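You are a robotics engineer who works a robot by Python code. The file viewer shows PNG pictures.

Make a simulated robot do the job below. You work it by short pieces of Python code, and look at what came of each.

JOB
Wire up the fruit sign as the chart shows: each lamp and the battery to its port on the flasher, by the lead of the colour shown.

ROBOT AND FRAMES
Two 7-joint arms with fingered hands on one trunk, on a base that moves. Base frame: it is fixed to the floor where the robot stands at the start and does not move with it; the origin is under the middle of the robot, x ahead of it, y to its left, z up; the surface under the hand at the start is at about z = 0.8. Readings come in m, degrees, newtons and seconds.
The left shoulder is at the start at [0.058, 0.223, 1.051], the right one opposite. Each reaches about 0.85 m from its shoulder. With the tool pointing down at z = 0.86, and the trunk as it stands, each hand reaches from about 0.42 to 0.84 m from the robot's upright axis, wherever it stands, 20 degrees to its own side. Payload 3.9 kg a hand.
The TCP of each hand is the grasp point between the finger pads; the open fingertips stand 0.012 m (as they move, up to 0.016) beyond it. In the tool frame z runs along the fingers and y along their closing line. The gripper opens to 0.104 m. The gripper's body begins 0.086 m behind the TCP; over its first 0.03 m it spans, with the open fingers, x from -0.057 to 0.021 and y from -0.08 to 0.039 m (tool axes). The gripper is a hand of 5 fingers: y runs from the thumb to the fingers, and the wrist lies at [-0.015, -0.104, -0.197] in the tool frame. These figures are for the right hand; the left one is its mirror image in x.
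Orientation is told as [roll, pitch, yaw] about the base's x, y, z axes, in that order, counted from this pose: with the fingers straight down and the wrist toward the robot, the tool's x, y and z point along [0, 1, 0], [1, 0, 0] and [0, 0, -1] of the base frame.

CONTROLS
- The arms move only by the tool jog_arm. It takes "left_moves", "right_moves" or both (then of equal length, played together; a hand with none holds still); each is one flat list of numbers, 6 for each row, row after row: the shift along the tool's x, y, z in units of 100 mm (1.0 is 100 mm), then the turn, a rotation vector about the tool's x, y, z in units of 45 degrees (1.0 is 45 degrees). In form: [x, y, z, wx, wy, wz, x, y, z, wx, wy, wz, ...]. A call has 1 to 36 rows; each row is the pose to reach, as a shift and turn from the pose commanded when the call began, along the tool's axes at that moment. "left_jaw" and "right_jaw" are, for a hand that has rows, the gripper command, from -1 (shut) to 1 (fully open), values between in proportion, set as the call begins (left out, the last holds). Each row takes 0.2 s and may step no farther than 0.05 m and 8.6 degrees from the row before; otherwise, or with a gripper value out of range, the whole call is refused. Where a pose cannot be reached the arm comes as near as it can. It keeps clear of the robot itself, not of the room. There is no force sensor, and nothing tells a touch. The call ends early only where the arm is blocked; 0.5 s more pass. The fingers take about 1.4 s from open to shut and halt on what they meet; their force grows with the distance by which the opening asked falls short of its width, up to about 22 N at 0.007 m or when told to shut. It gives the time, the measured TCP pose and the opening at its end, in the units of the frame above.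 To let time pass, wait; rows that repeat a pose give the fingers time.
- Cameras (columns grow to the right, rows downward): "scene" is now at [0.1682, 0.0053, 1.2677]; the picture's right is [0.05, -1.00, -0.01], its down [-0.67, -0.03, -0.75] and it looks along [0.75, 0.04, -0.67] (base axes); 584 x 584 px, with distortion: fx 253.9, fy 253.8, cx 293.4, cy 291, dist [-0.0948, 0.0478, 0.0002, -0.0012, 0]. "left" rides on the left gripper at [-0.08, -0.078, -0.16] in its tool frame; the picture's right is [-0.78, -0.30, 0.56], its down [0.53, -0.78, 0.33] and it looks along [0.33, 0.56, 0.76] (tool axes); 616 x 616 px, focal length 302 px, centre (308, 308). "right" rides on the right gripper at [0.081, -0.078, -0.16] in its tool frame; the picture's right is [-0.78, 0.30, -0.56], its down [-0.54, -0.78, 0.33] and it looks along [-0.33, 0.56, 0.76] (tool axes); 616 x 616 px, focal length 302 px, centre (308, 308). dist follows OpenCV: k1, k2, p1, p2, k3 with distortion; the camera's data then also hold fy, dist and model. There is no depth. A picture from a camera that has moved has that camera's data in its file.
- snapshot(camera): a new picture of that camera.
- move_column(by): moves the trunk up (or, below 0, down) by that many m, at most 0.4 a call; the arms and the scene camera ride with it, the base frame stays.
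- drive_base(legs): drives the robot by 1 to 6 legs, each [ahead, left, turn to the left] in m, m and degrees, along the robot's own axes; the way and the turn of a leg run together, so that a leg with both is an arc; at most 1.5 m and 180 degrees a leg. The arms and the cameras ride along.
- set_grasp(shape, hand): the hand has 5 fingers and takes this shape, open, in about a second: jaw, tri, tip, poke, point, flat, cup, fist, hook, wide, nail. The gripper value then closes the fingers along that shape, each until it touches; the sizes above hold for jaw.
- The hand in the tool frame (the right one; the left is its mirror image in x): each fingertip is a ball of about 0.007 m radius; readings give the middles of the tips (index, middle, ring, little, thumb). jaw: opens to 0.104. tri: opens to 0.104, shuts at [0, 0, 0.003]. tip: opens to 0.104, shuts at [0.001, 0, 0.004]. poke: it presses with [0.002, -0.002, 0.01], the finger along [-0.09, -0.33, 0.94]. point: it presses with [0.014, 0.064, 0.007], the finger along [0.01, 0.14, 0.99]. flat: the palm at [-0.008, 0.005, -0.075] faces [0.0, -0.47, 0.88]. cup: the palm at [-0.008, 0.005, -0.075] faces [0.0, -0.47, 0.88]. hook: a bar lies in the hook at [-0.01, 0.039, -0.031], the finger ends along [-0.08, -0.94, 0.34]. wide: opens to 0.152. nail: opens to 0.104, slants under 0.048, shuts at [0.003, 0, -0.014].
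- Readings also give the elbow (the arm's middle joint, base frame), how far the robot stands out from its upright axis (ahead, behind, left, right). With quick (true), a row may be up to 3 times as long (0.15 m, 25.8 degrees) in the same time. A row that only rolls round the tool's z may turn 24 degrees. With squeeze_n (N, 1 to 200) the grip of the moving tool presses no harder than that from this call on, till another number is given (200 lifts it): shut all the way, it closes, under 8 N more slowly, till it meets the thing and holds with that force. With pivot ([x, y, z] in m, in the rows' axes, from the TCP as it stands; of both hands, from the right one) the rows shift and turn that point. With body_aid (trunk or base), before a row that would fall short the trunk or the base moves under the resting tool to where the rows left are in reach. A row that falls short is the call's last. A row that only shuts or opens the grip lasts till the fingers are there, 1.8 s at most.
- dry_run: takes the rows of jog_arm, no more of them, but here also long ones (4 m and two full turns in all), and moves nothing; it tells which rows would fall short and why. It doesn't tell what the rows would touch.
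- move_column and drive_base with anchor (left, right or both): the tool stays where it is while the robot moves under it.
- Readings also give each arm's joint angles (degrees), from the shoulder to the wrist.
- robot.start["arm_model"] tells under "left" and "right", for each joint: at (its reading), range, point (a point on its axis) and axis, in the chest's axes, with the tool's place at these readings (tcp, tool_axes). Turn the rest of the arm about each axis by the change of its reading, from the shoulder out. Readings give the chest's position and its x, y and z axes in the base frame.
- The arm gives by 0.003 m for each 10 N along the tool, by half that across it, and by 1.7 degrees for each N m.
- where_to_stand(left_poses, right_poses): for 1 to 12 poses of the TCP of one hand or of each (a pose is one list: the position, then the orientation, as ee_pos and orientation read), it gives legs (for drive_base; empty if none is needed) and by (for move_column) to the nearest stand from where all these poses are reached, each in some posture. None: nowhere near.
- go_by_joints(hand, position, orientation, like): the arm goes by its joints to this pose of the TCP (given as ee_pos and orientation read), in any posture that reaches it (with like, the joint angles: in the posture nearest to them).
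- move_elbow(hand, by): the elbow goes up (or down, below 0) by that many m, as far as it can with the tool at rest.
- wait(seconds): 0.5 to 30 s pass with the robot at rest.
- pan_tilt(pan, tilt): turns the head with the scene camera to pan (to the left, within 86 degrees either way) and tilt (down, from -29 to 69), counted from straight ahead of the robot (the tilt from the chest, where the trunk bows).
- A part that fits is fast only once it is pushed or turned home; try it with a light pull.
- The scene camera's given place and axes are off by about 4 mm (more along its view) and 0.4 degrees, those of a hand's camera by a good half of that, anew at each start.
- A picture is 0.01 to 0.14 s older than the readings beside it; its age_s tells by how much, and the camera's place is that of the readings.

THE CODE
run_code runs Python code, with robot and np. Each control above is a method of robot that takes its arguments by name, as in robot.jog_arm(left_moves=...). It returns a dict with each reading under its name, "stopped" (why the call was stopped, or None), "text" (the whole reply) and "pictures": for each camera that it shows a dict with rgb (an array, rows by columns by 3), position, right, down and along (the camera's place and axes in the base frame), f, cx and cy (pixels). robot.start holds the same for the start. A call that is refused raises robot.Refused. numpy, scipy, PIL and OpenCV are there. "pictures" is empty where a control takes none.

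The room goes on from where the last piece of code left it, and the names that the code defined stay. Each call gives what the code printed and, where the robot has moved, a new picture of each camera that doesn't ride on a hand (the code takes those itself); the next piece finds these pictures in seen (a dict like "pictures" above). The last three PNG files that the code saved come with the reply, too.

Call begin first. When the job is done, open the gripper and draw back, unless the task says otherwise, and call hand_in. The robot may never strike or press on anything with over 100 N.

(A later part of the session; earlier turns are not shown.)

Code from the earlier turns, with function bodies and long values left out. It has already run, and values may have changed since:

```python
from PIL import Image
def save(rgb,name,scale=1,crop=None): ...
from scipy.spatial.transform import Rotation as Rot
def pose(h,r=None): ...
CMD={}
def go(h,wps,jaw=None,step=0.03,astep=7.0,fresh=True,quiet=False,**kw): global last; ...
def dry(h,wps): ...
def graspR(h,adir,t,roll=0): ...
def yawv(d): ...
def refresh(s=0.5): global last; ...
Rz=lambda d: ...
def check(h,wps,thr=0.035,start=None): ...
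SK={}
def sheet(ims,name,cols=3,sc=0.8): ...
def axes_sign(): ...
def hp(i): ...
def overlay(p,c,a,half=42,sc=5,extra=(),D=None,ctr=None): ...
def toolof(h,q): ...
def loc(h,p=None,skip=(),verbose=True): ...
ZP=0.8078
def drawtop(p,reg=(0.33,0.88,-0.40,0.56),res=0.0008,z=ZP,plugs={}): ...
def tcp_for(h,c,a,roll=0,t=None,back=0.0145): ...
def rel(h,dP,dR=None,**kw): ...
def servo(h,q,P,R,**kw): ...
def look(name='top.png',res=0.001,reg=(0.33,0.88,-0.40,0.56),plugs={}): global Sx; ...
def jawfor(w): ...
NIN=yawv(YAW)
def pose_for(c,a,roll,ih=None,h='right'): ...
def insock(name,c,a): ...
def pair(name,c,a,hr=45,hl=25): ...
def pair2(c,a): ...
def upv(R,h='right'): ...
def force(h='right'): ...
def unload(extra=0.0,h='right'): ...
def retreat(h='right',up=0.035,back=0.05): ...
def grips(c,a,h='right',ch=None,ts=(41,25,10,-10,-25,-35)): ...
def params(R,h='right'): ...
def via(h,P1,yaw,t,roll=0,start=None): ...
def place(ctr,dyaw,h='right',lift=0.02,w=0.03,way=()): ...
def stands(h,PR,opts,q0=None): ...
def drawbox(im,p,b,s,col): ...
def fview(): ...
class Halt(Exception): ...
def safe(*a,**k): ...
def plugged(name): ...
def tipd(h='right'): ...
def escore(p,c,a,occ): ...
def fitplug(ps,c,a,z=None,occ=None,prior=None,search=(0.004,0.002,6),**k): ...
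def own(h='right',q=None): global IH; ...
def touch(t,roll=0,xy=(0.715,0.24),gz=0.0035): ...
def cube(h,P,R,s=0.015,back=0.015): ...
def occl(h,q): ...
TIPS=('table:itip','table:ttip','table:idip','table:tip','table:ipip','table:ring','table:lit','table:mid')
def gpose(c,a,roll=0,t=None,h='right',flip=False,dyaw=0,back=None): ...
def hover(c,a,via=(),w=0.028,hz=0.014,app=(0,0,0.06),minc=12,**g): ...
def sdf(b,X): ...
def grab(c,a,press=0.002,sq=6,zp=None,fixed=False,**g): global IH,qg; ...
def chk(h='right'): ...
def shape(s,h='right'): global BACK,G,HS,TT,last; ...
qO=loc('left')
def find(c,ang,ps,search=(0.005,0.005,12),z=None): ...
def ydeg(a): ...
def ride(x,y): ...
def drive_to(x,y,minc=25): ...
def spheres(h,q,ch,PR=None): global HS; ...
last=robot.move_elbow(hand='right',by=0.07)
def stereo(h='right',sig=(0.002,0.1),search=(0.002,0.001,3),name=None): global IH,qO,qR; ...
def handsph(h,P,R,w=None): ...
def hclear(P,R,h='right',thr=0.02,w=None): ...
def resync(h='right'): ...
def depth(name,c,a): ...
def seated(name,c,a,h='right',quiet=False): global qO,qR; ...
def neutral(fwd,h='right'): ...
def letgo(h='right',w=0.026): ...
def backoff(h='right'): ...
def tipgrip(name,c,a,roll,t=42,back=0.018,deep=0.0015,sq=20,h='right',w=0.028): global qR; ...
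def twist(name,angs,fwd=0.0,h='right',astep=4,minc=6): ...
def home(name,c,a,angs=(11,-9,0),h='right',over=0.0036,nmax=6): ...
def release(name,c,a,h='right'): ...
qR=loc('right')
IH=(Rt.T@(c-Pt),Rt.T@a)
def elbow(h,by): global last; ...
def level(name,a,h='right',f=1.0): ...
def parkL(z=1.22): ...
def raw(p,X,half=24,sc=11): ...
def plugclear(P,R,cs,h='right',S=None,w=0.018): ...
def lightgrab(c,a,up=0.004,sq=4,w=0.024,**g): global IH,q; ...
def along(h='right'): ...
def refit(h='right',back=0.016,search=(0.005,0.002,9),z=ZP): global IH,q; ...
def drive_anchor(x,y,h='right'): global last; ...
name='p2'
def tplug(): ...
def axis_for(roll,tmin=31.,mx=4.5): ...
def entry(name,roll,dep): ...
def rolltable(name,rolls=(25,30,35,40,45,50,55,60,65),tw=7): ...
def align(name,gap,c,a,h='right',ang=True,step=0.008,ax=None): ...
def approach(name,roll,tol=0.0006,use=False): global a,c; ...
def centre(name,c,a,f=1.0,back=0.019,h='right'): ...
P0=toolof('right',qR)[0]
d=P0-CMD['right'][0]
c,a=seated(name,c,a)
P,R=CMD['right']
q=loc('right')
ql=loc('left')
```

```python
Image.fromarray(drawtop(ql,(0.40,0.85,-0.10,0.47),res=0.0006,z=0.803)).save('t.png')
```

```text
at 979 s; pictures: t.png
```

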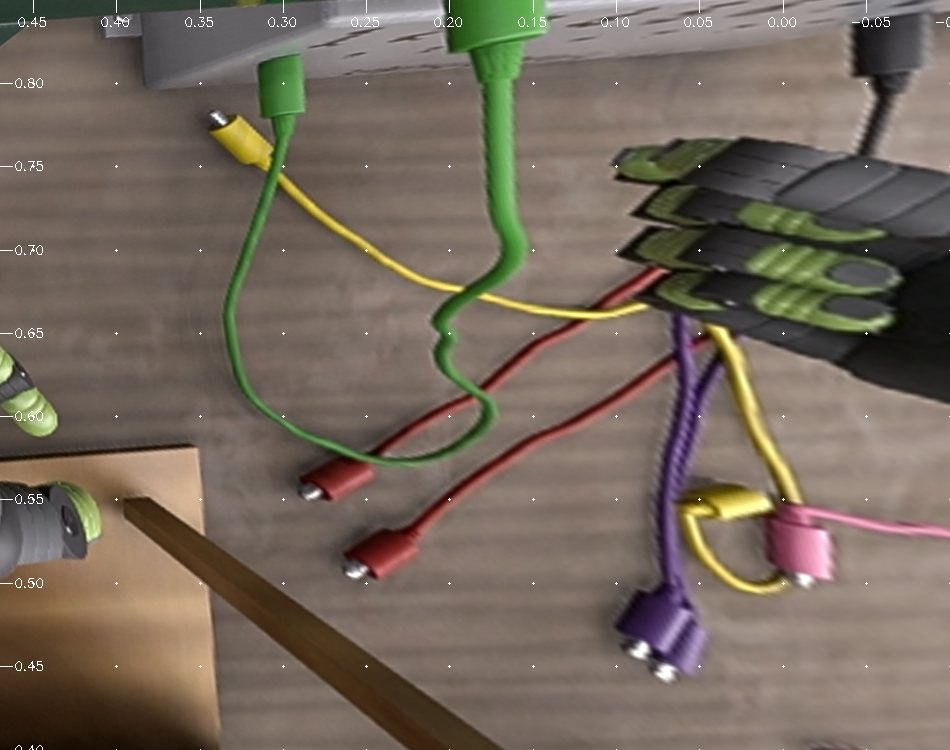

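```python
def dragcord(pt,yaw,deltas,h='right',press=0.0016,t=31):
    global q
    cc=np.array([pt[0],pt[1],ZP]);P,R=tcp_for(h,cc,yawv(yaw),0,t,0)
    q=loc(h,verbose=False);servo(h,q,P+[0,0,0.004],R,step=0.006,quiet=True,jaw=jawfor(0.022));q=loc(h,verbose=False)
    servo(h,q,P+[0,0,0.0002],R,step=0.003,quiet=True)
    rel(h,[0,0,0],jaw=-1,squeeze_n=6,quiet=True);refresh(1)
    rel(h,[0,0,-press],quiet=True)
    q=loc(h,verbose=False);ims=[overlay(q,cc+yawv(yaw)*0.04,yawv(yaw),55,4)];print('  err',np.round((toolof(h,q)[0]-P)*1e3,1),tipd(h))
    for d in deltas: rel(h,[d[0],d[1],0],Rz(d[2]) if len(d)>2 else None,step=0.006,quiet=True)
    rel(h,[0,0,0.003],quiet=True);rel(h,[0,0,0.035],jaw=jawfor(0.028),step=0.01,quiet=True);refresh(.8)
    q=loc(h,verbose=False);return ims
pt=(0.704,0.254);P,R=tcp_for('right',[*pt,ZP],yawv(55),0,31,0)
print(check('right',[(P+[0,-0.02,0.06],R),(P,R),(P+[-0.02,-0.085,0],R)]))
safe('right',[(P+[0,-0.02,0.06],R),(P+[0,0,0.018],R)],allow=TIPS)
q=loc('right');Image.fromarray(drawtop(q,(0.60,0.85,0.10,0.42),res=0.0005,z=0.803,plugs={'g':(np.array([*pt,0]),yawv(55))})).save('t.png')
```

```text
({'table:itip': -2, 'table:palm': 16}, np.float64(0.0), array([ 24.,  45., -45.,  96.,  13., -48.,  96.]))
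  clearance {'table:itip': 16, 'table:palm': 34}
right at [0.7072 0.2607 0.8124] err mm [0.2 2.4 0.7] deg 0.1 open 0.0285 q [29.3, 33.1, -47.1, 95.4, 7.8, -59.4, 96.5]
  loc right 11 of 11 [ 0.1 -1.6  0.3] [-0.09  0.11 -0.08]
at 981 s; pictures: scene, t.png
```

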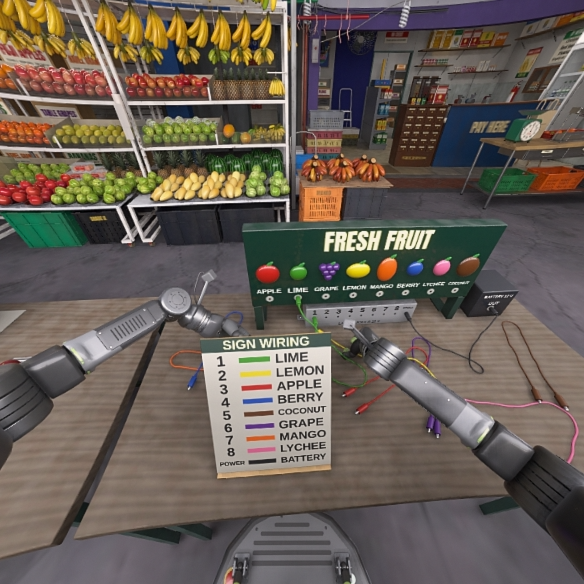

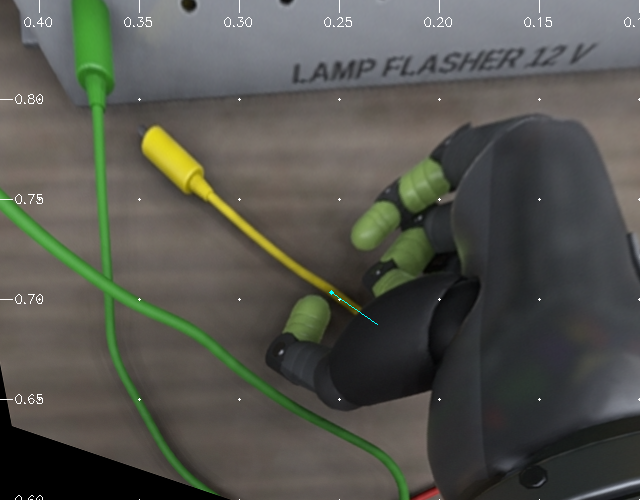

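```python
ims=dragcord((0.7035,0.2535),55,[(-0.02,-0.04),(-0.01,-0.04)])
Image.fromarray(drawtop(q,(0.60,0.85,0.10,0.42),res=0.0005)).save('t.png')
```

```text
err [0.4 0.8 1.3] (13.4, 0.0)
at 994 s; pictures: scene, t.png
```

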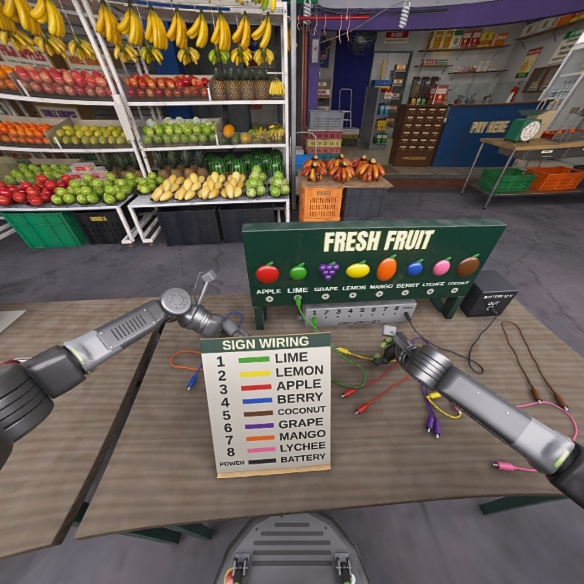

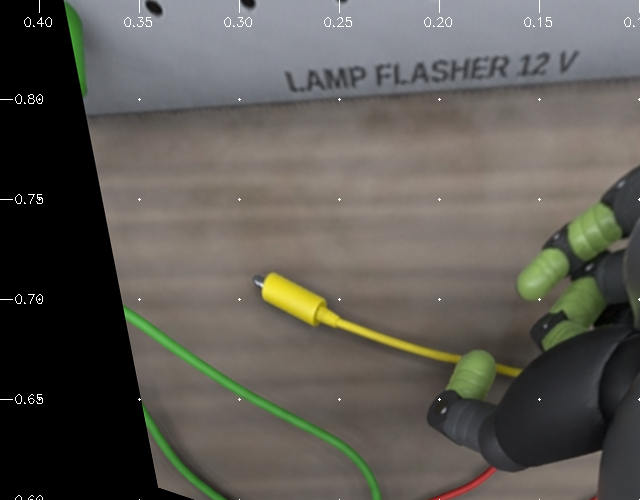

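```python
def tipd(h='right'):
    f=np.array(last[h+'_fingertips']);return 'tips %.1f splay %.1f open %.1f'%(np.linalg.norm(f[0]-f[4])*1000,(f[0][0]-f[4][0])*1000,last[h+'_opening']*1000)
BACK=0.0205
c,a=find([0.707,0.286],62,[q])
g=dict(t=31,dyaw=3)
hover(c,a,app=(0,-0.01,0.04),**g)
ims=grab(c,a,sq=14,press=0.0008,**g)
for i in range(2): rel('right',[0,0,0.008],step=0.008,quiet=True)
chk();ims.append(own())
sheet(ims,'a.png',4,0.6)
```

```text
found [0.7067 0.2852 0.8078] yaw 62.4 [(50, 49)]
  clearance {'table:itip': 12, 'table:palm': 30}
right at [0.6991 0.2722 0.8063] err mm [-0.3  0.4 -1.4] deg 0.3 open 0.0284 q [31.4, 36.5, -51.1, 94.2, 15.8, -50.3, 88.5]
  plug [0.707  0.2853 0.8078] [0.6129 0.7901 0.    ] [(14, 10)] n 10
  plug [0.7052 0.2848 0.8078] [ 0.6797  0.7335 -0.0001] [(20, 10)] n 11
  tool err before closing [-1.2 -0.1  0.6]
  tool err closed [-1.  -0.4  0.3] tips 22.6 splay 1.4 open 8.4
  plug [0.7024 0.2877 0.8078] [ 0.6147  0.7887 -0.    ] [(36, 34)] n 6
  in hand (array([ 0.0213, -0.0025, -0.0034]), array([ 0.8585, -0.0345,  0.5117]))
   tips 23.6 splay 1.7 open 8.2
  own [(36, 33)] shift mm 0.3 deg 0.2 tips 23.6 splay 1.7 open 8.2
at 1004 s; pictures: scene, a.png
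```

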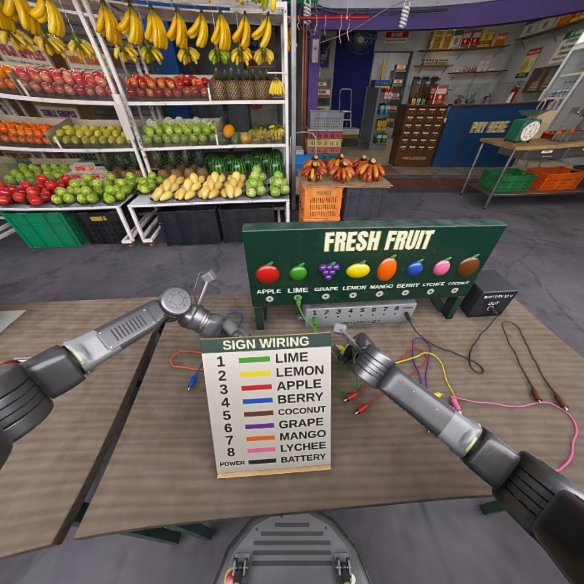

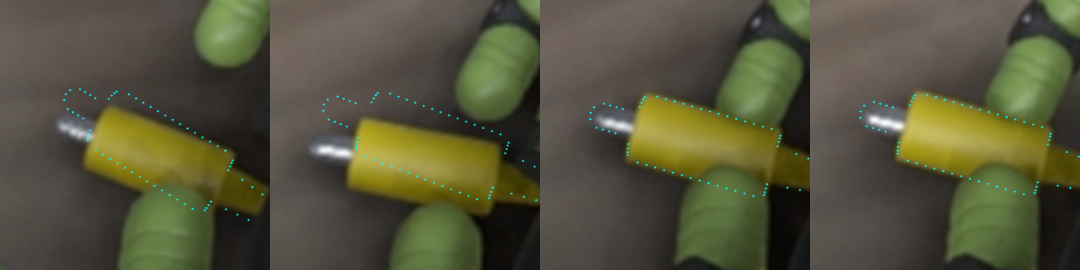

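```python
def refind(q,c,a,h='right',z=ZP,s=(0.004,0.002,6)):
    """fit on the table; widen the search if the fit is poor"""
    best=None
    for ss in (s,(0.006,0.008,18)):
        c2,a2,D,info=fitplug([q],c,a,z=z,occ=occl(h,q),search=ss);n,m=info[0]
        if best is None or m>best[2][0][1]: best=(c2,a2,info)
        if m>=20 and m>=0.75*n: break
    print('  plug',best[0],round(ydeg(best[1]),1),best[2],'n',q['n']);return best
def grab(c,a,press=0.0008,sq=14,zp=None,**g):
    global IH,qg
    h=g.get('h','right');z=zp or ZP
    q=loc(h,verbose=False);c,a,i=refind(q,c,a,h,z);ims=[overlay(q,c,a,45,5)]
    if i[0][1]<14: sheet(ims,'a.png',1,1.5);raise Halt('plug not found')
    P,R=gpose(c,a,**g);servo(h,q,P+[0,0,0.003],R,step=0.006,quiet=True)
    q=loc(h,verbose=False);c,a,i=refind(q,c,a,h,z,(0.003,0.002,3))
    P,R=gpose(c,a,**g)
    servo(h,q,P+[0,0,-press],R,step=0.003,jaw=jawfor(0.022),quiet=True)
    q=loc(h,verbose=False);print('  tool err before closing',np.round((toolof(h,q)[0]-P)*1000,1));ims.append(overlay(q,c,a,45,5))
    rel(h,[0,0,0],jaw=-1,squeeze_n=sq,quiet=True);refresh(1.5)
    c,a=refit(h,back=g.get('back',BACK),z=z);qg=globals()['q'];print('  tool err closed',np.round((toolof(h,qg)[0]-P)*1000,1),tipd(h));ims.append(overlay(qg,c,a,45,5))
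    return ims
name='p2';ROLL=35
safe('right',[pose_for([0.72,0.28,0.85],yawv(50),25),pose_for([0.745,0.29,0.85],yawv(20),ROLL),pose_for(SK[name]-NIN*0.033,NIN,ROLL)],step=0.012,astep=5,fresh=False,allow=TIPS)
own();c,a=stereo();print(insock(name,c,a))
for r in range(30,60,3): print(r,{k:v for k,v in hclear(*entry(name,r,0.0065),thr=0.018).items() if k[:4]!='flas'})
sheet(pair(name,c,a,70,35),'a.png',2,0.6)
```

```text
clearance {'table:idip': 17, 'in_p1:ttip': 19}
right at [0.7493 0.321  0.8331] err mm [-0.7  0.2 -0.3] deg 0.4 open 0.0081 q [38.8, 10.2, -36.0, 77.9, 12.7, -87.4, 137.5]
  own [(36, 27)] shift mm 0.1 deg 0.7 tips 23.6 splay 1.7 open 8.1
  stereo [(36, 33), (29, 26)] (8, 4) moved [0.1 0.1 0.8] deg 4.3 t 26.8 [ 0.0216 -0.0031 -0.0041] tips 23.6 splay 1.7 open 8.1
tip: gap 23.9 right 0.3 up 1.5 mm; axis right 0.7 up 3.9 deg
30 {'sign:cam': 15, 'lamps:cam': 6, 'in_p1:tip': 6, 'in_p1:ttip': 15}
33 {'sign:cam': 15, 'lamps:cam': 9, 'in_p1:tip': 8, 'in_p1:ttip': 15}
36 {'sign:cam': 15, 'lamps:cam': 7, 'in_p1:tip': 9, 'in_p1:ttip': 15}
39 {'sign:cam': 15, 'lamps:cam': 3, 'in_p1:tip': 11, 'in_p1:ttip': 15}
42 {'table:idip': 17, 'sign:cam': 15, 'lamps:cam': 1, 'in_p1:tip': 13, 'in_p1:ttip': 16}
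45 {'table:idip': 15, 'table:ipip': 16, 'sign:cam': 15, 'lamps:cam': 1, 'in_p1:tip': 15, 'in_p1:ttip': 16}
48 {'table:ipip': 13, 'table:idip': 14, 'sign:cam': 15, 'lamps:cam': 1, 'in_p1:tip': 16, 'in_p1:ttip': 16}
51 {'table:ipip': 11, 'table:idip': 13, 'sign:cam': 15, 'lamps:cam': 4, 'in_p1:ttip': 17, 'in_p1:tip': 18}
54 {'table:ipip': 8, 'table:idip': 11, 'sign:cam': 15, 'lamps:cam': 7, 'in_p1:ttip': 17}
57 {'table:ipip': 6, 'table:idip': 10, 'sign:cam': 15, 'lamps:cam': 9, 'in_p1:ttip': 18}
at 1008 s; pictures: scene, a.png
```

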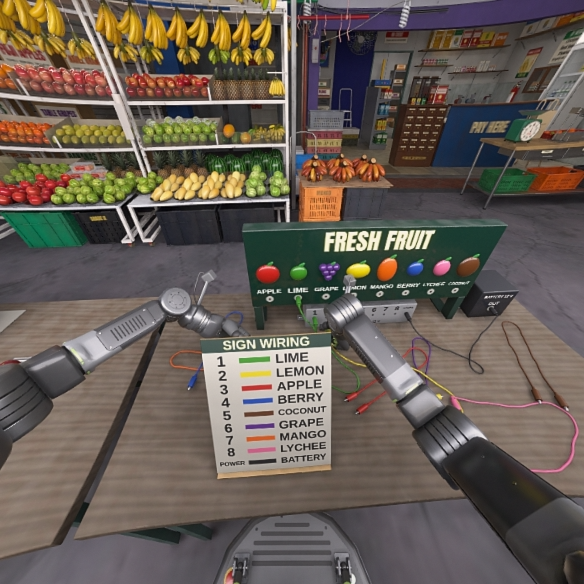

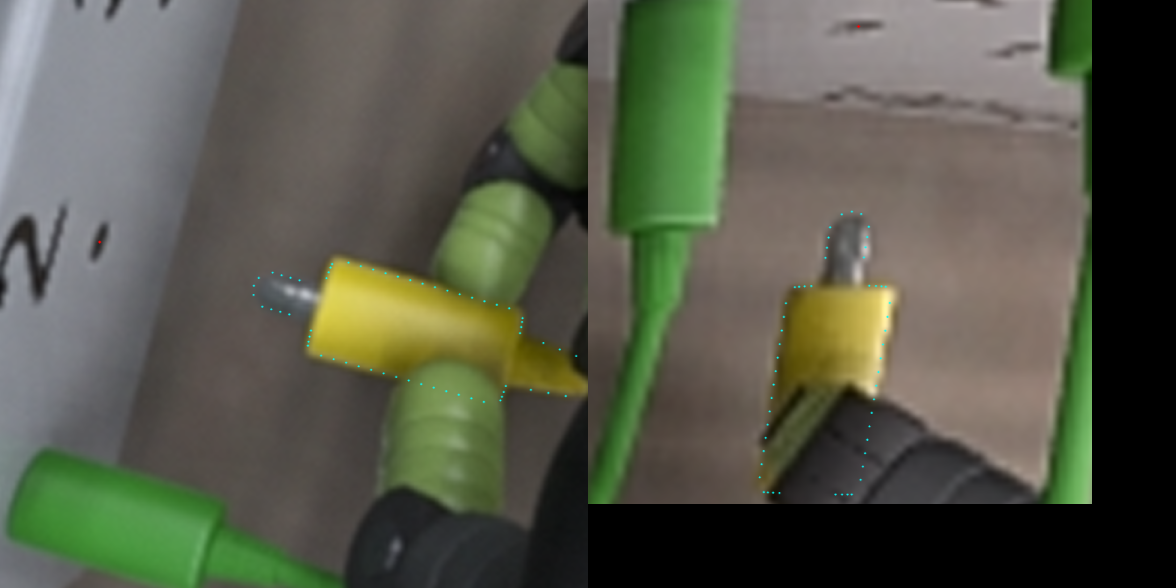

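```python
def gripP(h='right'):
    P,R=toolof(h,qR);f=np.array(last[h+'_fingertips']);return P+R@((f[0]+f[4])/2),P,R
def pitch_in(name,c,a,tgoal=34.,h='right'):
    """pin in the hole: put the grip on the axis (along U only) and tip the hand back about the grip"""
    gp,P,R=gripP(h);U=upv(R);d=(c-a*0.02-SK[name])@U
    th=np.degrees(np.arctan2(R[:,2]@NIN,R[:,0]@NIN));dt=np.clip(tgoal-th,0,5)
    dR=Rot.from_rotvec(np.cross(NIN,U)*np.radians(dt)).as_matrix()
    P2=gp+dR@(P-gp)-U*np.clip(d,-.003,.003)
    print('   pitch_in: shift %.1f, hand t %.1f +%.1f'%(-d*1e3,th,dt));rel(h,P2-P,dR,step=0.001,astep=1.5,quiet=True);refresh(.5)
ROLL=34
ok=approach(name,ROLL);ims=pair(name,c,a,40,22)
if ok:
    gap=-depth(name,c,a)
    resync();rel('right',NIN*(gap+0.003),step=0.002,quiet=True);refresh(.5)
    c,a=stereo(search=None,name=name);print(insock(name,c,a),force())
    pitch_in(name,c,a);c,a=seated(name,c,a);print(hclear(*toolof('right',qR)),params(pose('right')[1]))
    ims+=pair(name,c,a,40,22)
sheet(ims,'a.png',2,0.8)
```

```text
stereo [(36, 35), (27, 24)] (8, 4) moved [ 0.  -0.1  0.2] deg 0.2 t 26.6 [ 0.0217 -0.0031 -0.0043] tips 23.6 splay 1.7 open 8.1
   tip: gap 9.3 right 0.5 up -0.3 mm; axis right 2.7 up 3.8 deg
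  stereo [(36, 34), (25, 23)] (7, 3) moved [-0.   0.   0.1] deg 0.2 t 26.8 [ 0.0217 -0.0032 -0.0044] tips 23.6 splay 1.7 open 8.1
   tip: gap 3.2 right 0.5 up 0.0 mm; axis right 2.7 up 3.7 deg
  stereo [(36, 28), (29, 27)] (6, 3) moved [-0.2  0.   0.2] deg 1.8 t 25.3 [ 0.0217 -0.0033 -0.0046] tips 23.6 splay 1.7 open 8.1
tip: gap -2.1 right 0.0 up 0.3 mm; axis right 2.8 up 5.4 deg cmd-actual mm: fwd 0.7 up 0.5 side 0.3 | N fwd 5 up 3 side 2
   pitch_in: shift 2.9, hand t 31.4 +2.6
   depth 2.5 axis r 0.1 u 1.5 [(36, 32), (30, 28)] grip back 20.8 above 0.8 tips 23.6 splay 1.7 open 7.8 cmd-actual mm: fwd 0.3 up 0.7 side 0.0 
{'lamps:cam': 20, 'in_p1:tip': 10, 'in_p1:ttip': 16} [-0.5 31.3 34.3]
at 1015 s; pictures: scene, a.png
```

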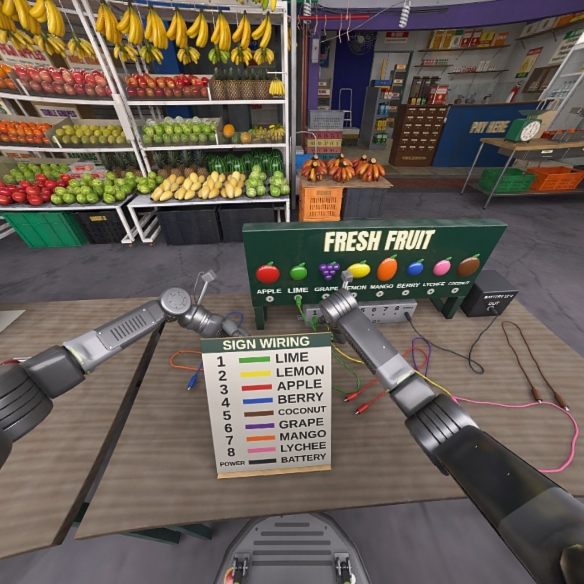

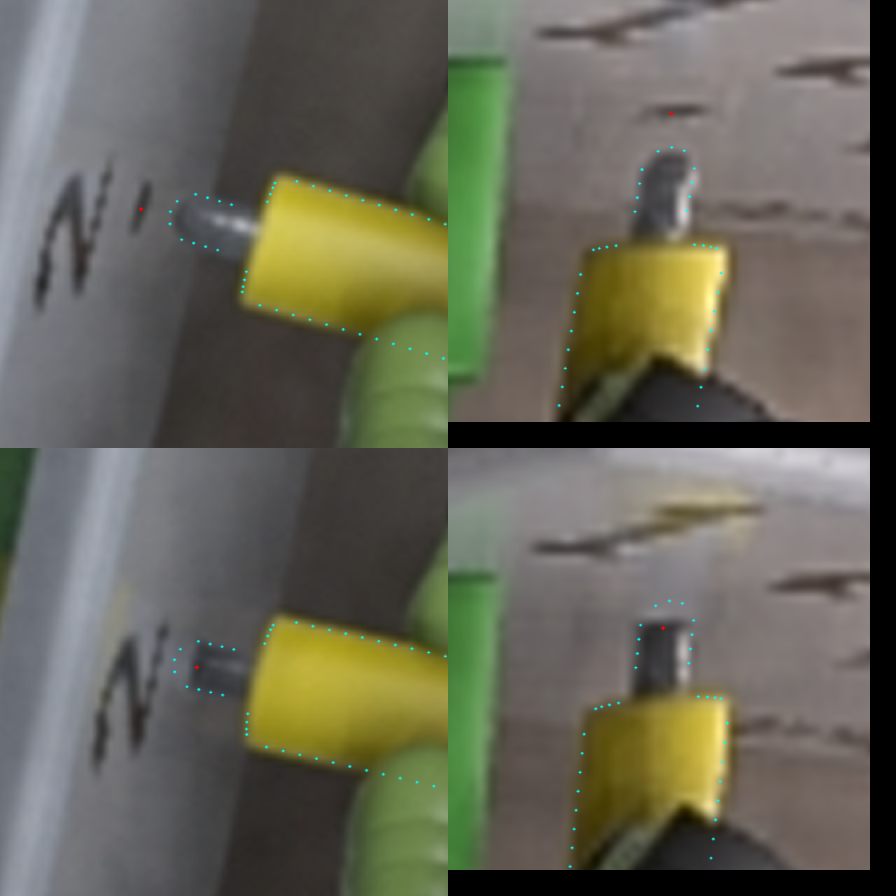

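```python
def screw(name,c,a,angs=(9,-4,0),goal=0.0057,nmax=5,push=0.0022,h='right'):
    for k in range(nmax):
        cur=(CMD[h][0]-toolof(h,qR)[0])@NIN
        twist(name,list(angs),max(0.0005,push+0.0005-max(0,cur)));refresh(.5)
        c,a=seated(name,c,a);f=np.array(last[h+'_fingertips']);hc=hclear(*toolof(h,qR))
        if depth(name,c,a)>goal: return c,a,True
        if np.degrees(np.arccos(min(1,a@NIN)))>6 or abs(f[0][0]-f[4][0])>0.005 or min([v for k,v in hc.items() if k.endswith('cam')]+[99])<7: print(hc);return c,a,False
    return c,a,False
c,a,ok=screw(name,c,a);print(ok,hclear(*toolof('right',qR)))
sheet(pair(name,c,a,40,22),'a.png',2,0.8)
```

```text
depth 3.6 axis r -0.7 u 2.0 [(36, 27), (32, 30)] grip back 20.5 above 1.2 tips 23.6 splay 1.7 open 7.8 cmd-actual mm: fwd 1.3 up 0.4 side -0.4 
   depth 4.6 axis r -1.1 u 1.3 [(34, 24), (30, 28)] grip back 20.8 above 1.0 tips 22.6 splay 2.6 open 7.8 cmd-actual mm: fwd 1.4 up 0.1 side -0.1 
   depth 5.3 axis r -0.7 u 1.8 [(34, 26), (31, 29)] grip back 20.5 above 1.2 tips 22.6 splay 2.6 open 7.8 cmd-actual mm: fwd 1.7 up 0.3 side -0.3 
   depth 5.9 axis r -1.4 u 0.8 [(34, 25), (32, 27)] grip back 20.3 above 1.3 tips 22.6 splay 2.6 open 7.8 cmd-actual mm: fwd 2.0 up -0.4 side -0.1 
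True {'lamps:cam': 16, 'flasher:tip': 16, 'flasher:ttip': 17, 'in_p1:tip': 10, 'in_p1:ttip': 17}
at 1028 s; pictures: scene, a.png
```

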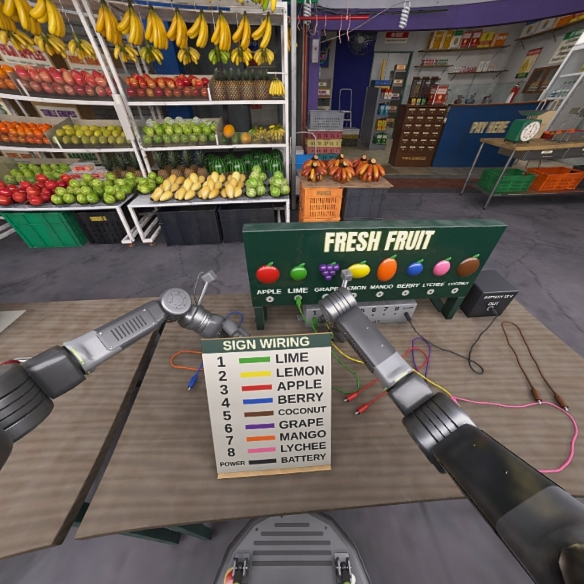

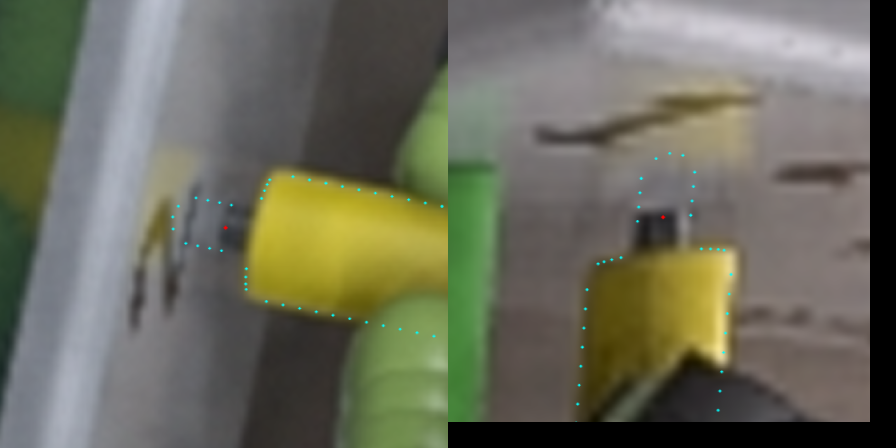

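```python
def backoff(h='right'):
    U=upv(CMD[h][1]);P,R=CMD[h];n,r,u=axes_sign()
    for off in (r*0.0,r*0.025,r*0.05):
        w=[(P+U*0.006-NIN*0.003,R),(P+U*0.025-NIN*0.012,R),(P+U*0.035-NIN*0.035+[0,0,0.035]+off,R)]
        cl=check(h,w)[0]
        if all(v>=18 for k,v in cl.items() if k.startswith(('chart','strut','arm'))): return go(h,w,fresh=False,step=0.01,quiet=True)
    raise Halt('backoff %s'%cl)
def tipcheck(name,rolls=(35,45,55),t=42):
    keep=last['right_shape'];last['right_shape']='tip'
    for roll in rolls:
        R=graspR('right',NIN,t,roll);U=upv(R);P=SK[name]-NIN*0.018-R@np.array([0.0005,0,0.0035])
        print(roll,check('right',[(P+U*0.03-NIN*0.025,R),(P,R)],0.03)[0],hclear(P,R,w=0.021))
    last['right_shape']=keep
letgo();backoff();c,a=seated(name,c,a)
tipcheck(name)
```

```text
depth 5.8 axis r -0.8 u 3.1 [(50, 48), (50, 45)] grip back 53.2 above 67.5 tips 42.0 splay -0.5 open 27.1 cmd-actual mm: fwd 0.9 up 1.0 side -0.4 
35 {'table:itip': 25, 'flasher:itip': 10, 'chart:wrist': 20, 'in_p1:ttip': 9} {'flasher:itip': 10, 'flasher:ttip': 11, 'in_p1:ttip': 8, 'in_p1:tip': 18}
45 {'table:ipip': 22, 'flasher:itip': 10, 'in_p1:ttip': 12} {'flasher:itip': 10, 'flasher:ttip': 11, 'in_p1:ttip': 11}
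55 {'table:ipip': 14, 'table:palm': 30, 'flasher:itip': 10, 'in_p1:ttip': 15} {'table:ipip': 13, 'table:idip': 17, 'flasher:itip': 10, 'flasher:ttip': 11, 'in_p1:ttip': 15}
at 1032 s; pictures: scene
```

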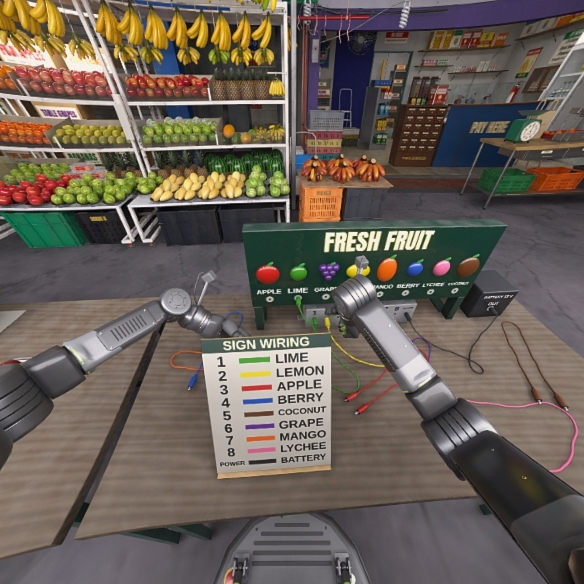

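```python
def finish(name,roll=45,t=42,angs=(13,-4,0),back=0.019):
    global c,a
    shape('tip');rel('right',[0,0,0],jaw=jawfor(0.028),quiet=True)
    c,a=tipgrip(name,c,a,roll,t=t,back=back);ims=pair2(c,a)
    c,a=home(name,c,a,angs=angs)
    if depth(name,c,a)<0.0098: sheet(ims+pair2(c,a),'a.png',2,0.8);raise Halt('not home')
    c,a=release(name,c,a)
    ims=[overlay(qR,c,a,45,6),overlay(qO,c,a,27,10),raw(qR,c-a*.008,30,9),raw(qO,c-a*.008,22,12)];sheet(ims,'a.png',2,0.7)
    if depth(name,c,a)>0.0098: plugged(name)
finish(name,45)
```

```text
at full depth {'flasher:itip': 11, 'flasher:ttip': 12, 'in_p1:ttip': 15} open {}
  clearance {'table:ipip': 31, 'sign:tip': 32, 'flasher:itip': 15, 'chart:wrist': 32, 'in_p1:ttip': 25}
   depth 5.7 axis r -0.5 u 2.7 [(39, 39), (50, 47)] grip back 17.7 above 13.2 tips 44.1 splay 1.1 open 28.9 cmd-actual mm: fwd -0.8 up 0.4 side 0.6 
  regrip err [-0.2  0.2  1.7] [-0.5 -0.5 -0.7]
   depth 5.7 axis r 0.2 u 3.8 [(38, 34), (32, 30)] grip back 20.5 above 0.1 tips 22.5 splay 1.2 open 10.5 cmd-actual mm: fwd 0.1 up -0.1 side 0.1 
   depth 6.5 axis r -1.8 u 3.3 [(36, 31), (27, 26)] grip back 19.4 above -0.6 tips 22.3 splay 4.2 open 10.5 cmd-actual mm: fwd 2.7 up -0.2 side -0.9 
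   depth 10.0 axis r -0.7 u 1.1 [(36, 33), (31, 29)] grip back 19.1 above 0.4 tips 21.8 splay 3.7 open 10.4 cmd-actual mm: fwd 2.0 up -0.9 side -0.9 
   depth 10.1 axis r 0.3 u 0.2 [(34, 31), (30, 29)] grip back 18.5 above 0.6 tips 21.8 splay 3.7 open 10.3 cmd-actual mm: fwd 3.2 up -0.9 side -0.5 
   depth 10.3 axis r -0.2 u 1.0 [(34, 30), (50, 50)] grip back 18.5 above 15.9 tips 42.3 splay 1.7 open 26.3 cmd-actual mm: fwd -0.6 up -0.2 side 1.2
at 1059 s; pictures: scene, a.png
```

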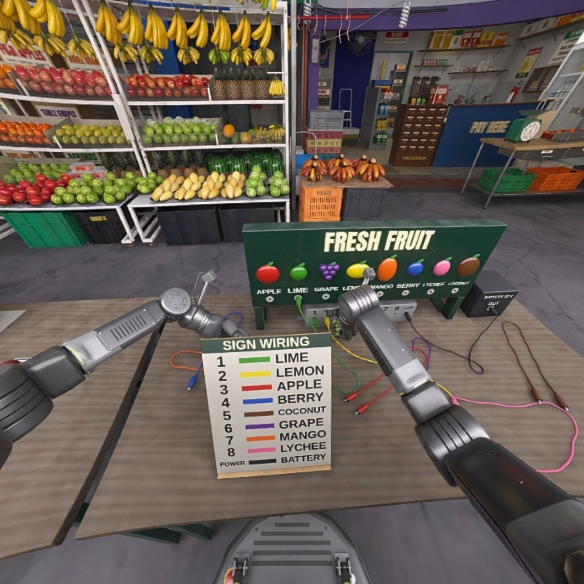

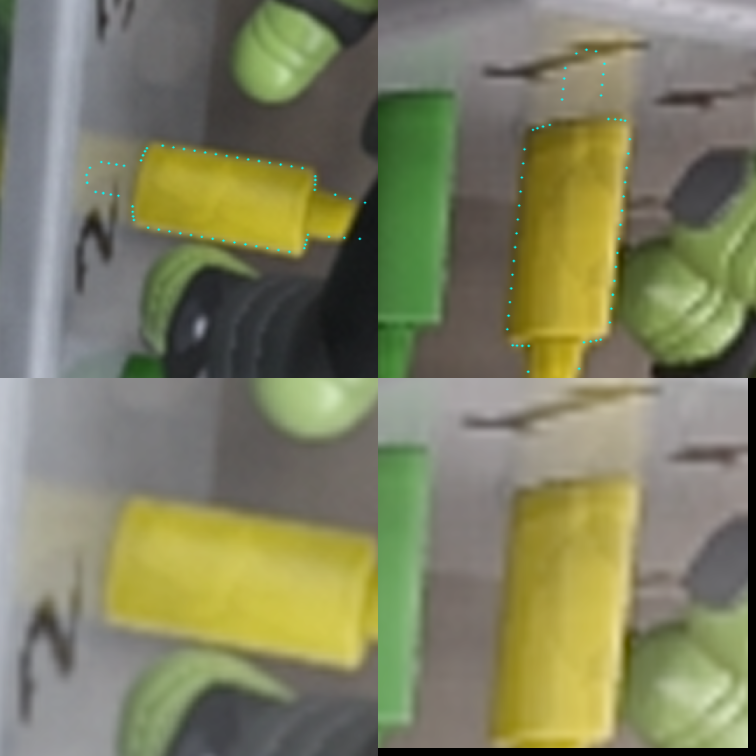

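```python
def away(to=(0.66,0.05,0.98),yaw=30):
    global BACK
    P,R=CMD['right'];U=upv(R);n,r,u=axes_sign()
    P1=P+U*0.02-NIN*0.012;P2=P1+U*0.02-NIN*0.025+r*0.03+[0,0,0.02]
    safe('right',[(P1,R),(P2,R)]+via('right',to,yaw,31,0,start=(P2,R)),fresh=False,step=0.02,minc=5)
    shape('nail');BACK=0.0205;rel('right',[0,0,0],jaw=jawfor(0.028),quiet=True)
away((0.64,0.10,0.97),70)
ql=loc('left');q=loc('right')
Image.fromarray(drawtop(q,(0.40,0.85,-0.10,0.42),res=0.0006)).save('t.png');look()
```

```text
clearance {'sign:tip': 24, 'lamps:cam': 35, 'flasher:ttip': 15, 'in_p2:itip': 17}
right at [0.6391 0.0971 0.9698] err mm [-0.9 -2.9 -0.2] deg 0.5 open 0.0263 q [16.4, 66.9, -17.3, 112.8, 57.0, -52.5, 62.2]
  loc left 3 of 3 [ 0.6  0.1 -2.1] [0.01 0.05 0.01]
  loc right 12 of 12 [-0.1  0.7 -0.7] [-0.06 -0.02 -0.02]
at 1067 s; pictures: scene, t.png, top.png
```

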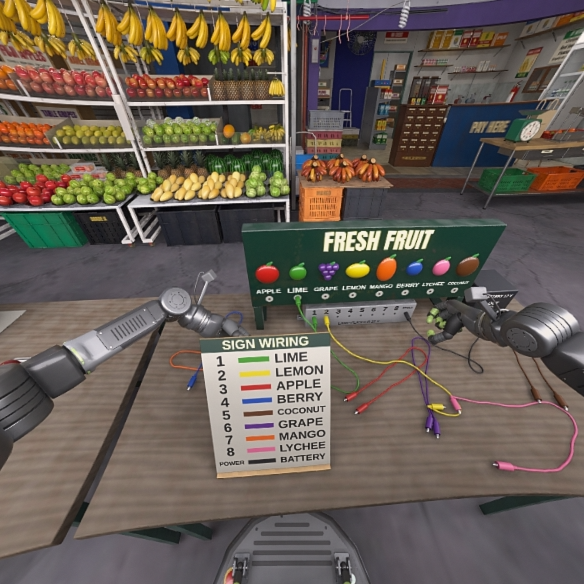

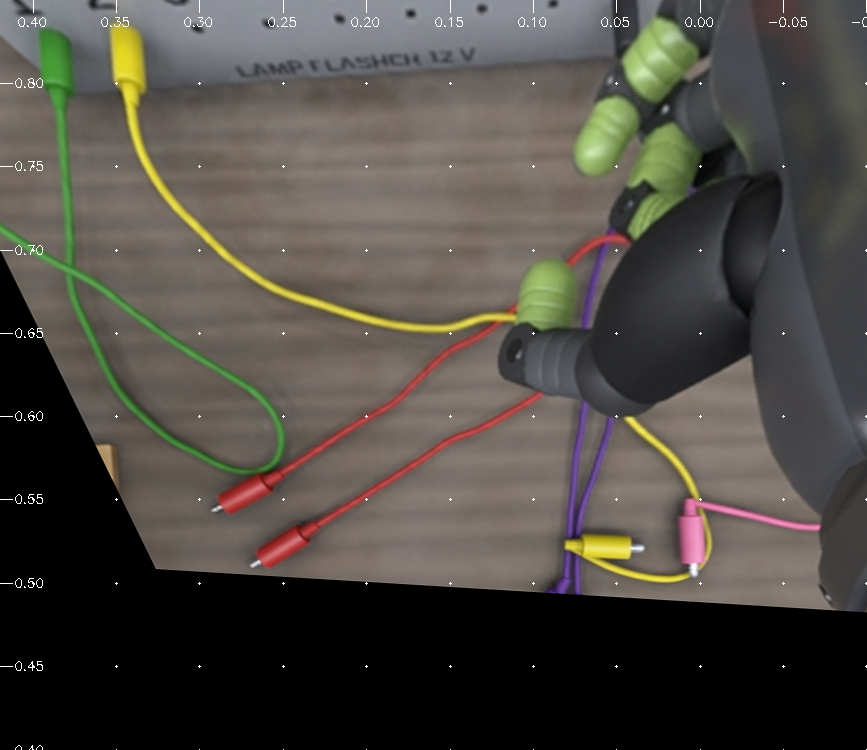

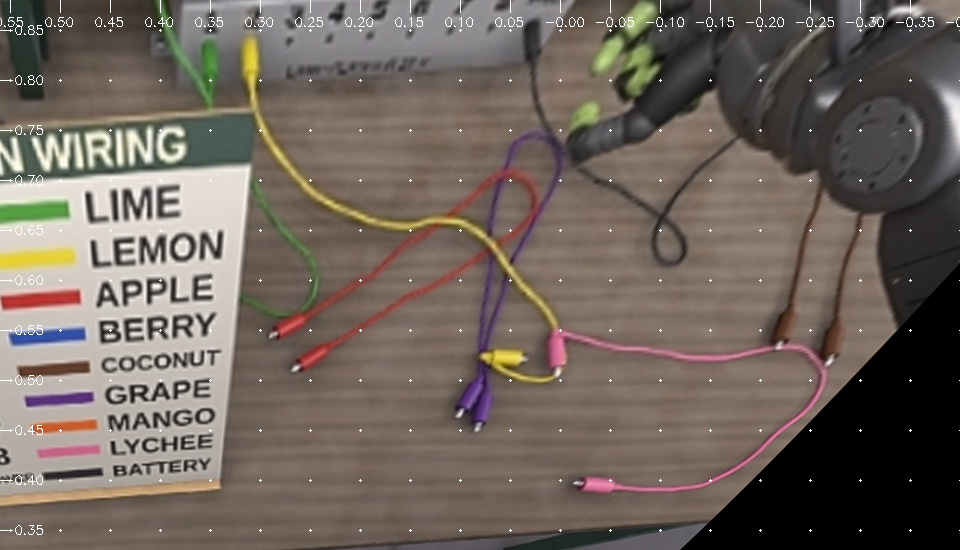

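```python
c,a=find([0.514,0.263],118,[q])
g=dict(t=31,dyaw=3)
P,R=gpose(c,a,**g)
w=via('right',P+[0.01,-0.03,0.07],ydeg(a)+3,31,0)+[(P,R)]
print(check('right',w),dry('right',w)[:200])
```

```text
found [0.5148 0.2619 0.8078] yaw 123.0 [(50, 44)]
({'table:itip': -2, 'table:palm': 16}, np.float64(0.0), array([ 15.,  50., -36., 100.,  86., -50., -11.])) every row is in reach
right fingertips at the last pose, as now bent (base frame): [[0.545, 0.257, 0.806], [0.54, 0.221, 0.829], [0.548, 0.205, 0.827], [0.555, 0.193, 0.828], [0.51, 0.231, 0.807]]
at 1067 s; pictures: scene
```

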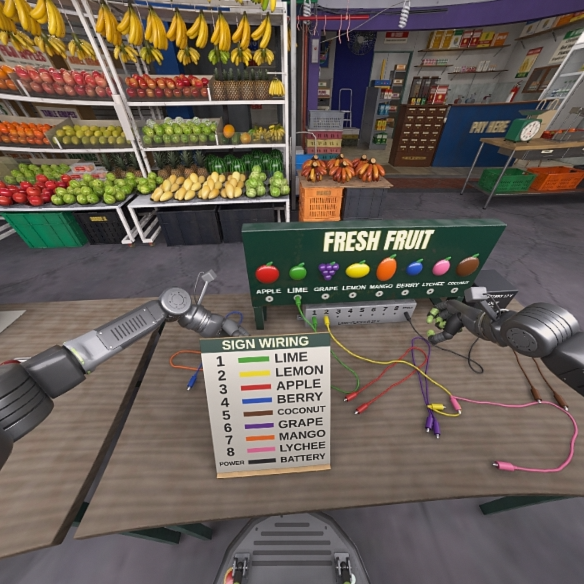

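```python
c1,a1=find([0.547,0.286],115,[q]);c2,a2=c,a
for dy in (-25,-15,-8,0,10):
    print(dy,'R2',plugclear(*gpose(c2,a2,t=31,dyaw=dy),[(c1,a1),(c2,a2)]),'R1',plugclear(*gpose(c1,a1,t=31,dyaw=dy),[(c2,a2)]))
```

```text
found [0.5476 0.2848 0.8078] yaw 119.1 [(50, 48)]
-25 R2 [('itip+', np.float64(-1.7)), ('itip', np.float64(1.8))] R1 [('tip', np.float64(-11.6))]
-15 R2 [('idip', np.float64(-7.0)), ('itip', np.float64(2.7))] R1 [('ttip+', np.float64(-12.4))]
-8 R2 [('idip', np.float64(-9.9)), ('itip', np.float64(3.1))] R1 [('ttip+', np.float64(-12.7))]
0 R2 [('idip', np.float64(-10.4)), ('ttip', np.float64(3.2))] R1 [('ttip+', np.float64(-12.7))]
10 R2 [('idip', np.float64(-10.3)), ('ttip', np.float64(2.8))] R1 [('ttip+', np.float64(-12.5))]
at 1067 s; pictures: none, as the robot has not moved
```

```python
pt=(0.5555,0.1975);P,R=tcp_for('right',[*pt,ZP],yawv(118),0,31,0)
safe('right',via('right',P+[0,-0.01,0.06],118,31,0)+[(P+[0,0,0.018],R)],allow=TIPS,step=0.025)
q=loc('right');Image.fromarray(drawtop(q,(0.45,0.68,0.08,0.36),res=0.0005,z=0.803,plugs={'g':(np.array([*pt,0]),yawv(118))})).save('t0.png')
ims=dragcord(pt,118,[(-0.035,-0.025,-12)])
Image.fromarray(drawtop(q,(0.45,0.68,0.08,0.36),res=0.0005)).save('t.png')
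```

```text
clearance {'table:itip': 16, 'table:palm': 34}
right at [0.5561 0.2025 0.8121] err mm [3.1 0.4 0.4] deg 0.5 open 0.0283 q [14.5, 53.5, -31.4, 97.4, 88.6, -48.7, -8.6]
  loc right 6 of 6 [-0.2 -0.3  0.1] [-0.01  0.02 -0.01]
  err [ 0.4  1.  -0.2] tips 13.5 splay 2.4 open 0.0
at 1080 s; pictures: scene, t0.png, t.png
```

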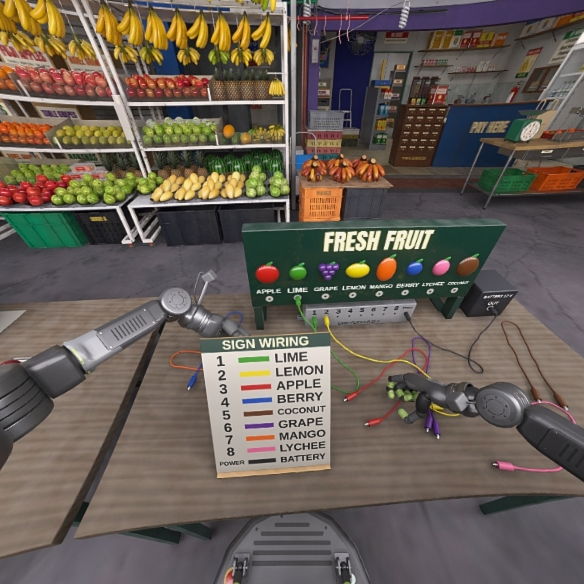

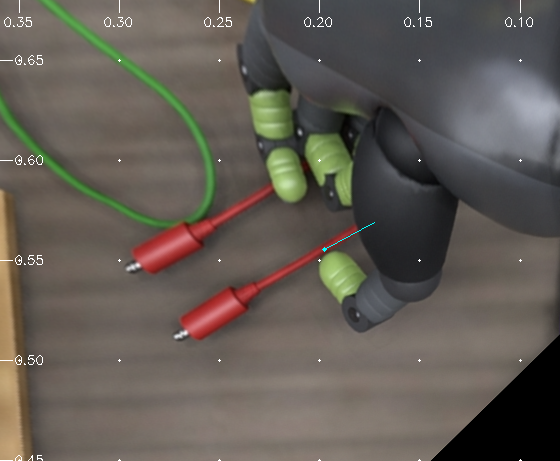

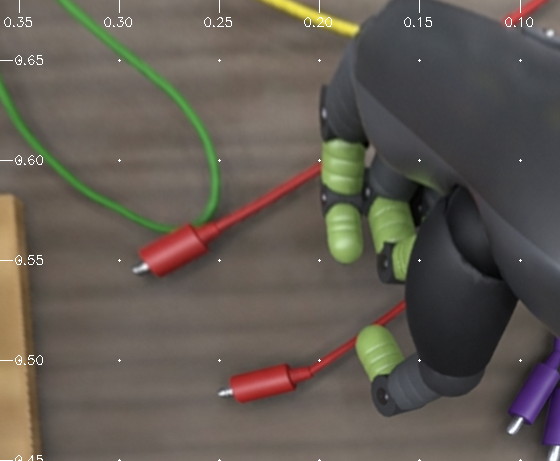

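```python
def pick(xy,yaw,q,dyaw=3,t=31,h='right',app=(0,0,0.04),minc=12,via_=()):
    global c,a
    c,a=find(xy,yaw,[q]);g=dict(t=t,dyaw=dyaw if h=='right' else -dyaw,h=h)
    hover(c,a,via=via_,app=app,minc=minc,**g)
    ims=grab(c,a,**g)
    for i in range(2): rel(h,[0,0,0.008],step=0.008,quiet=True)
    chk(h);ims.append(own(h));sheet(ims,'p.png',4,0.6)
pick([0.486,0.243],100,q)
name='p3';ROLL=46
safe('right',[pose_for([0.51,0.22,0.86],yawv(100),25),pose_for([0.60,0.20,0.875],yawv(65),ROLL),pose_for([0.70,0.22,0.875],yawv(30),ROLL),pose_for(SK[name]-NIN*0.035+[0,0,0.003],NIN,ROLL)],step=0.015,astep=5,fresh=False,allow=TIPS)
own();c,a=stereo();print(insock(name,c,a))
for r in range(37,58,3): print(r,{k:v for k,v in hclear(*entry(name,r,0.0065),thr=0.018).items() if k[:4]!='flas'})
sheet(pair(name,c,a,70,35),'a.png',2,0.6)
```

```text
found [0.4853 0.2418 0.8078] yaw 103.6 [(50, 45)]
  clearance {'table:itip': 12, 'table:palm': 30}
right at [0.4872 0.2253 0.8069] err mm [-1.4 -1.6 -0.8] deg 0.3 open 0.0289 q [-3.8, 60.0, -28.2, 115.8, 65.9, -33.0, 20.3]
  plug [0.4856 0.2414 0.8078] 103.2 [(42, 42)] n 5
  plug [0.4857 0.2414 0.8078] 103.9 [(45, 42)] n 5
  tool err before closing [ 0.3 -0.2  0.8]
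  refit [0.4827 0.2394 0.8078] 107.1 [(35, 31)] (array([ 0.0193, -0.0021, -0.0043]), array([ 0.857 , -0.0025,  0.5154]))
  tool err closed [-0.2 -0.2  0.5] tips 23.2 splay -0.3 open 7.6
   tips 23.5 splay -0.2 open 7.3
  own [(34, 32)] shift mm 0.6 deg 1.7 tips 23.5 splay -0.2 open 7.3
  clearance {'table:idip': 13, 'in_p2:ttip': 22}
right at [0.7524 0.2835 0.8379] err mm [-0.5 -1.   0. ] deg 0.1 open 0.0072 q [38.6, 21.0, -36.9, 80.7, 30.0, -78.4, 139.1]
  own [(35, 34)] shift mm 0.3 deg 1.2 tips 23.5 splay -0.2 open 7.2
  stereo [(35, 35), (36, 34)] (7, 3) moved [ 0.1  0.6 -0.7] deg 2.3 t 30.3 [ 0.0184 -0.0034 -0.0028] tips 23.5 splay -0.2 open 7.2
tip: gap 26.0 right -1.4 up 2.9 mm; axis right -0.7 up 2.8 deg
37 {'sign:cam': 12, 'lamps:cam': -1, 'in_p2:tip': 13, 'in_p2:ttip': 17}
40 {'sign:cam': 12, 'lamps:cam': 1, 'in_p2:tip': 14, 'in_p2:ttip': 18}
43 {'sign:cam': 12, 'lamps:cam': 4, 'in_p2:tip': 16}
46 {'table:idip': 17, 'table:ipip': 17, 'sign:cam': 12, 'lamps:cam': 6, 'in_p2:tip': 18}
49 {'table:ipip': 14, 'table:idip': 15, 'sign:cam': 12, 'lamps:cam': 7}
52 {'table:ipip': 11, 'table:idip': 14, 'sign:cam': 12, 'lamps:cam': 2}
55 {'table:ipip': 9, 'table:idip': 12, 'sign:cam': 12, 'lamps:cam': 0}
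at 1095 s; pictures: scene, p.png, a.png
```

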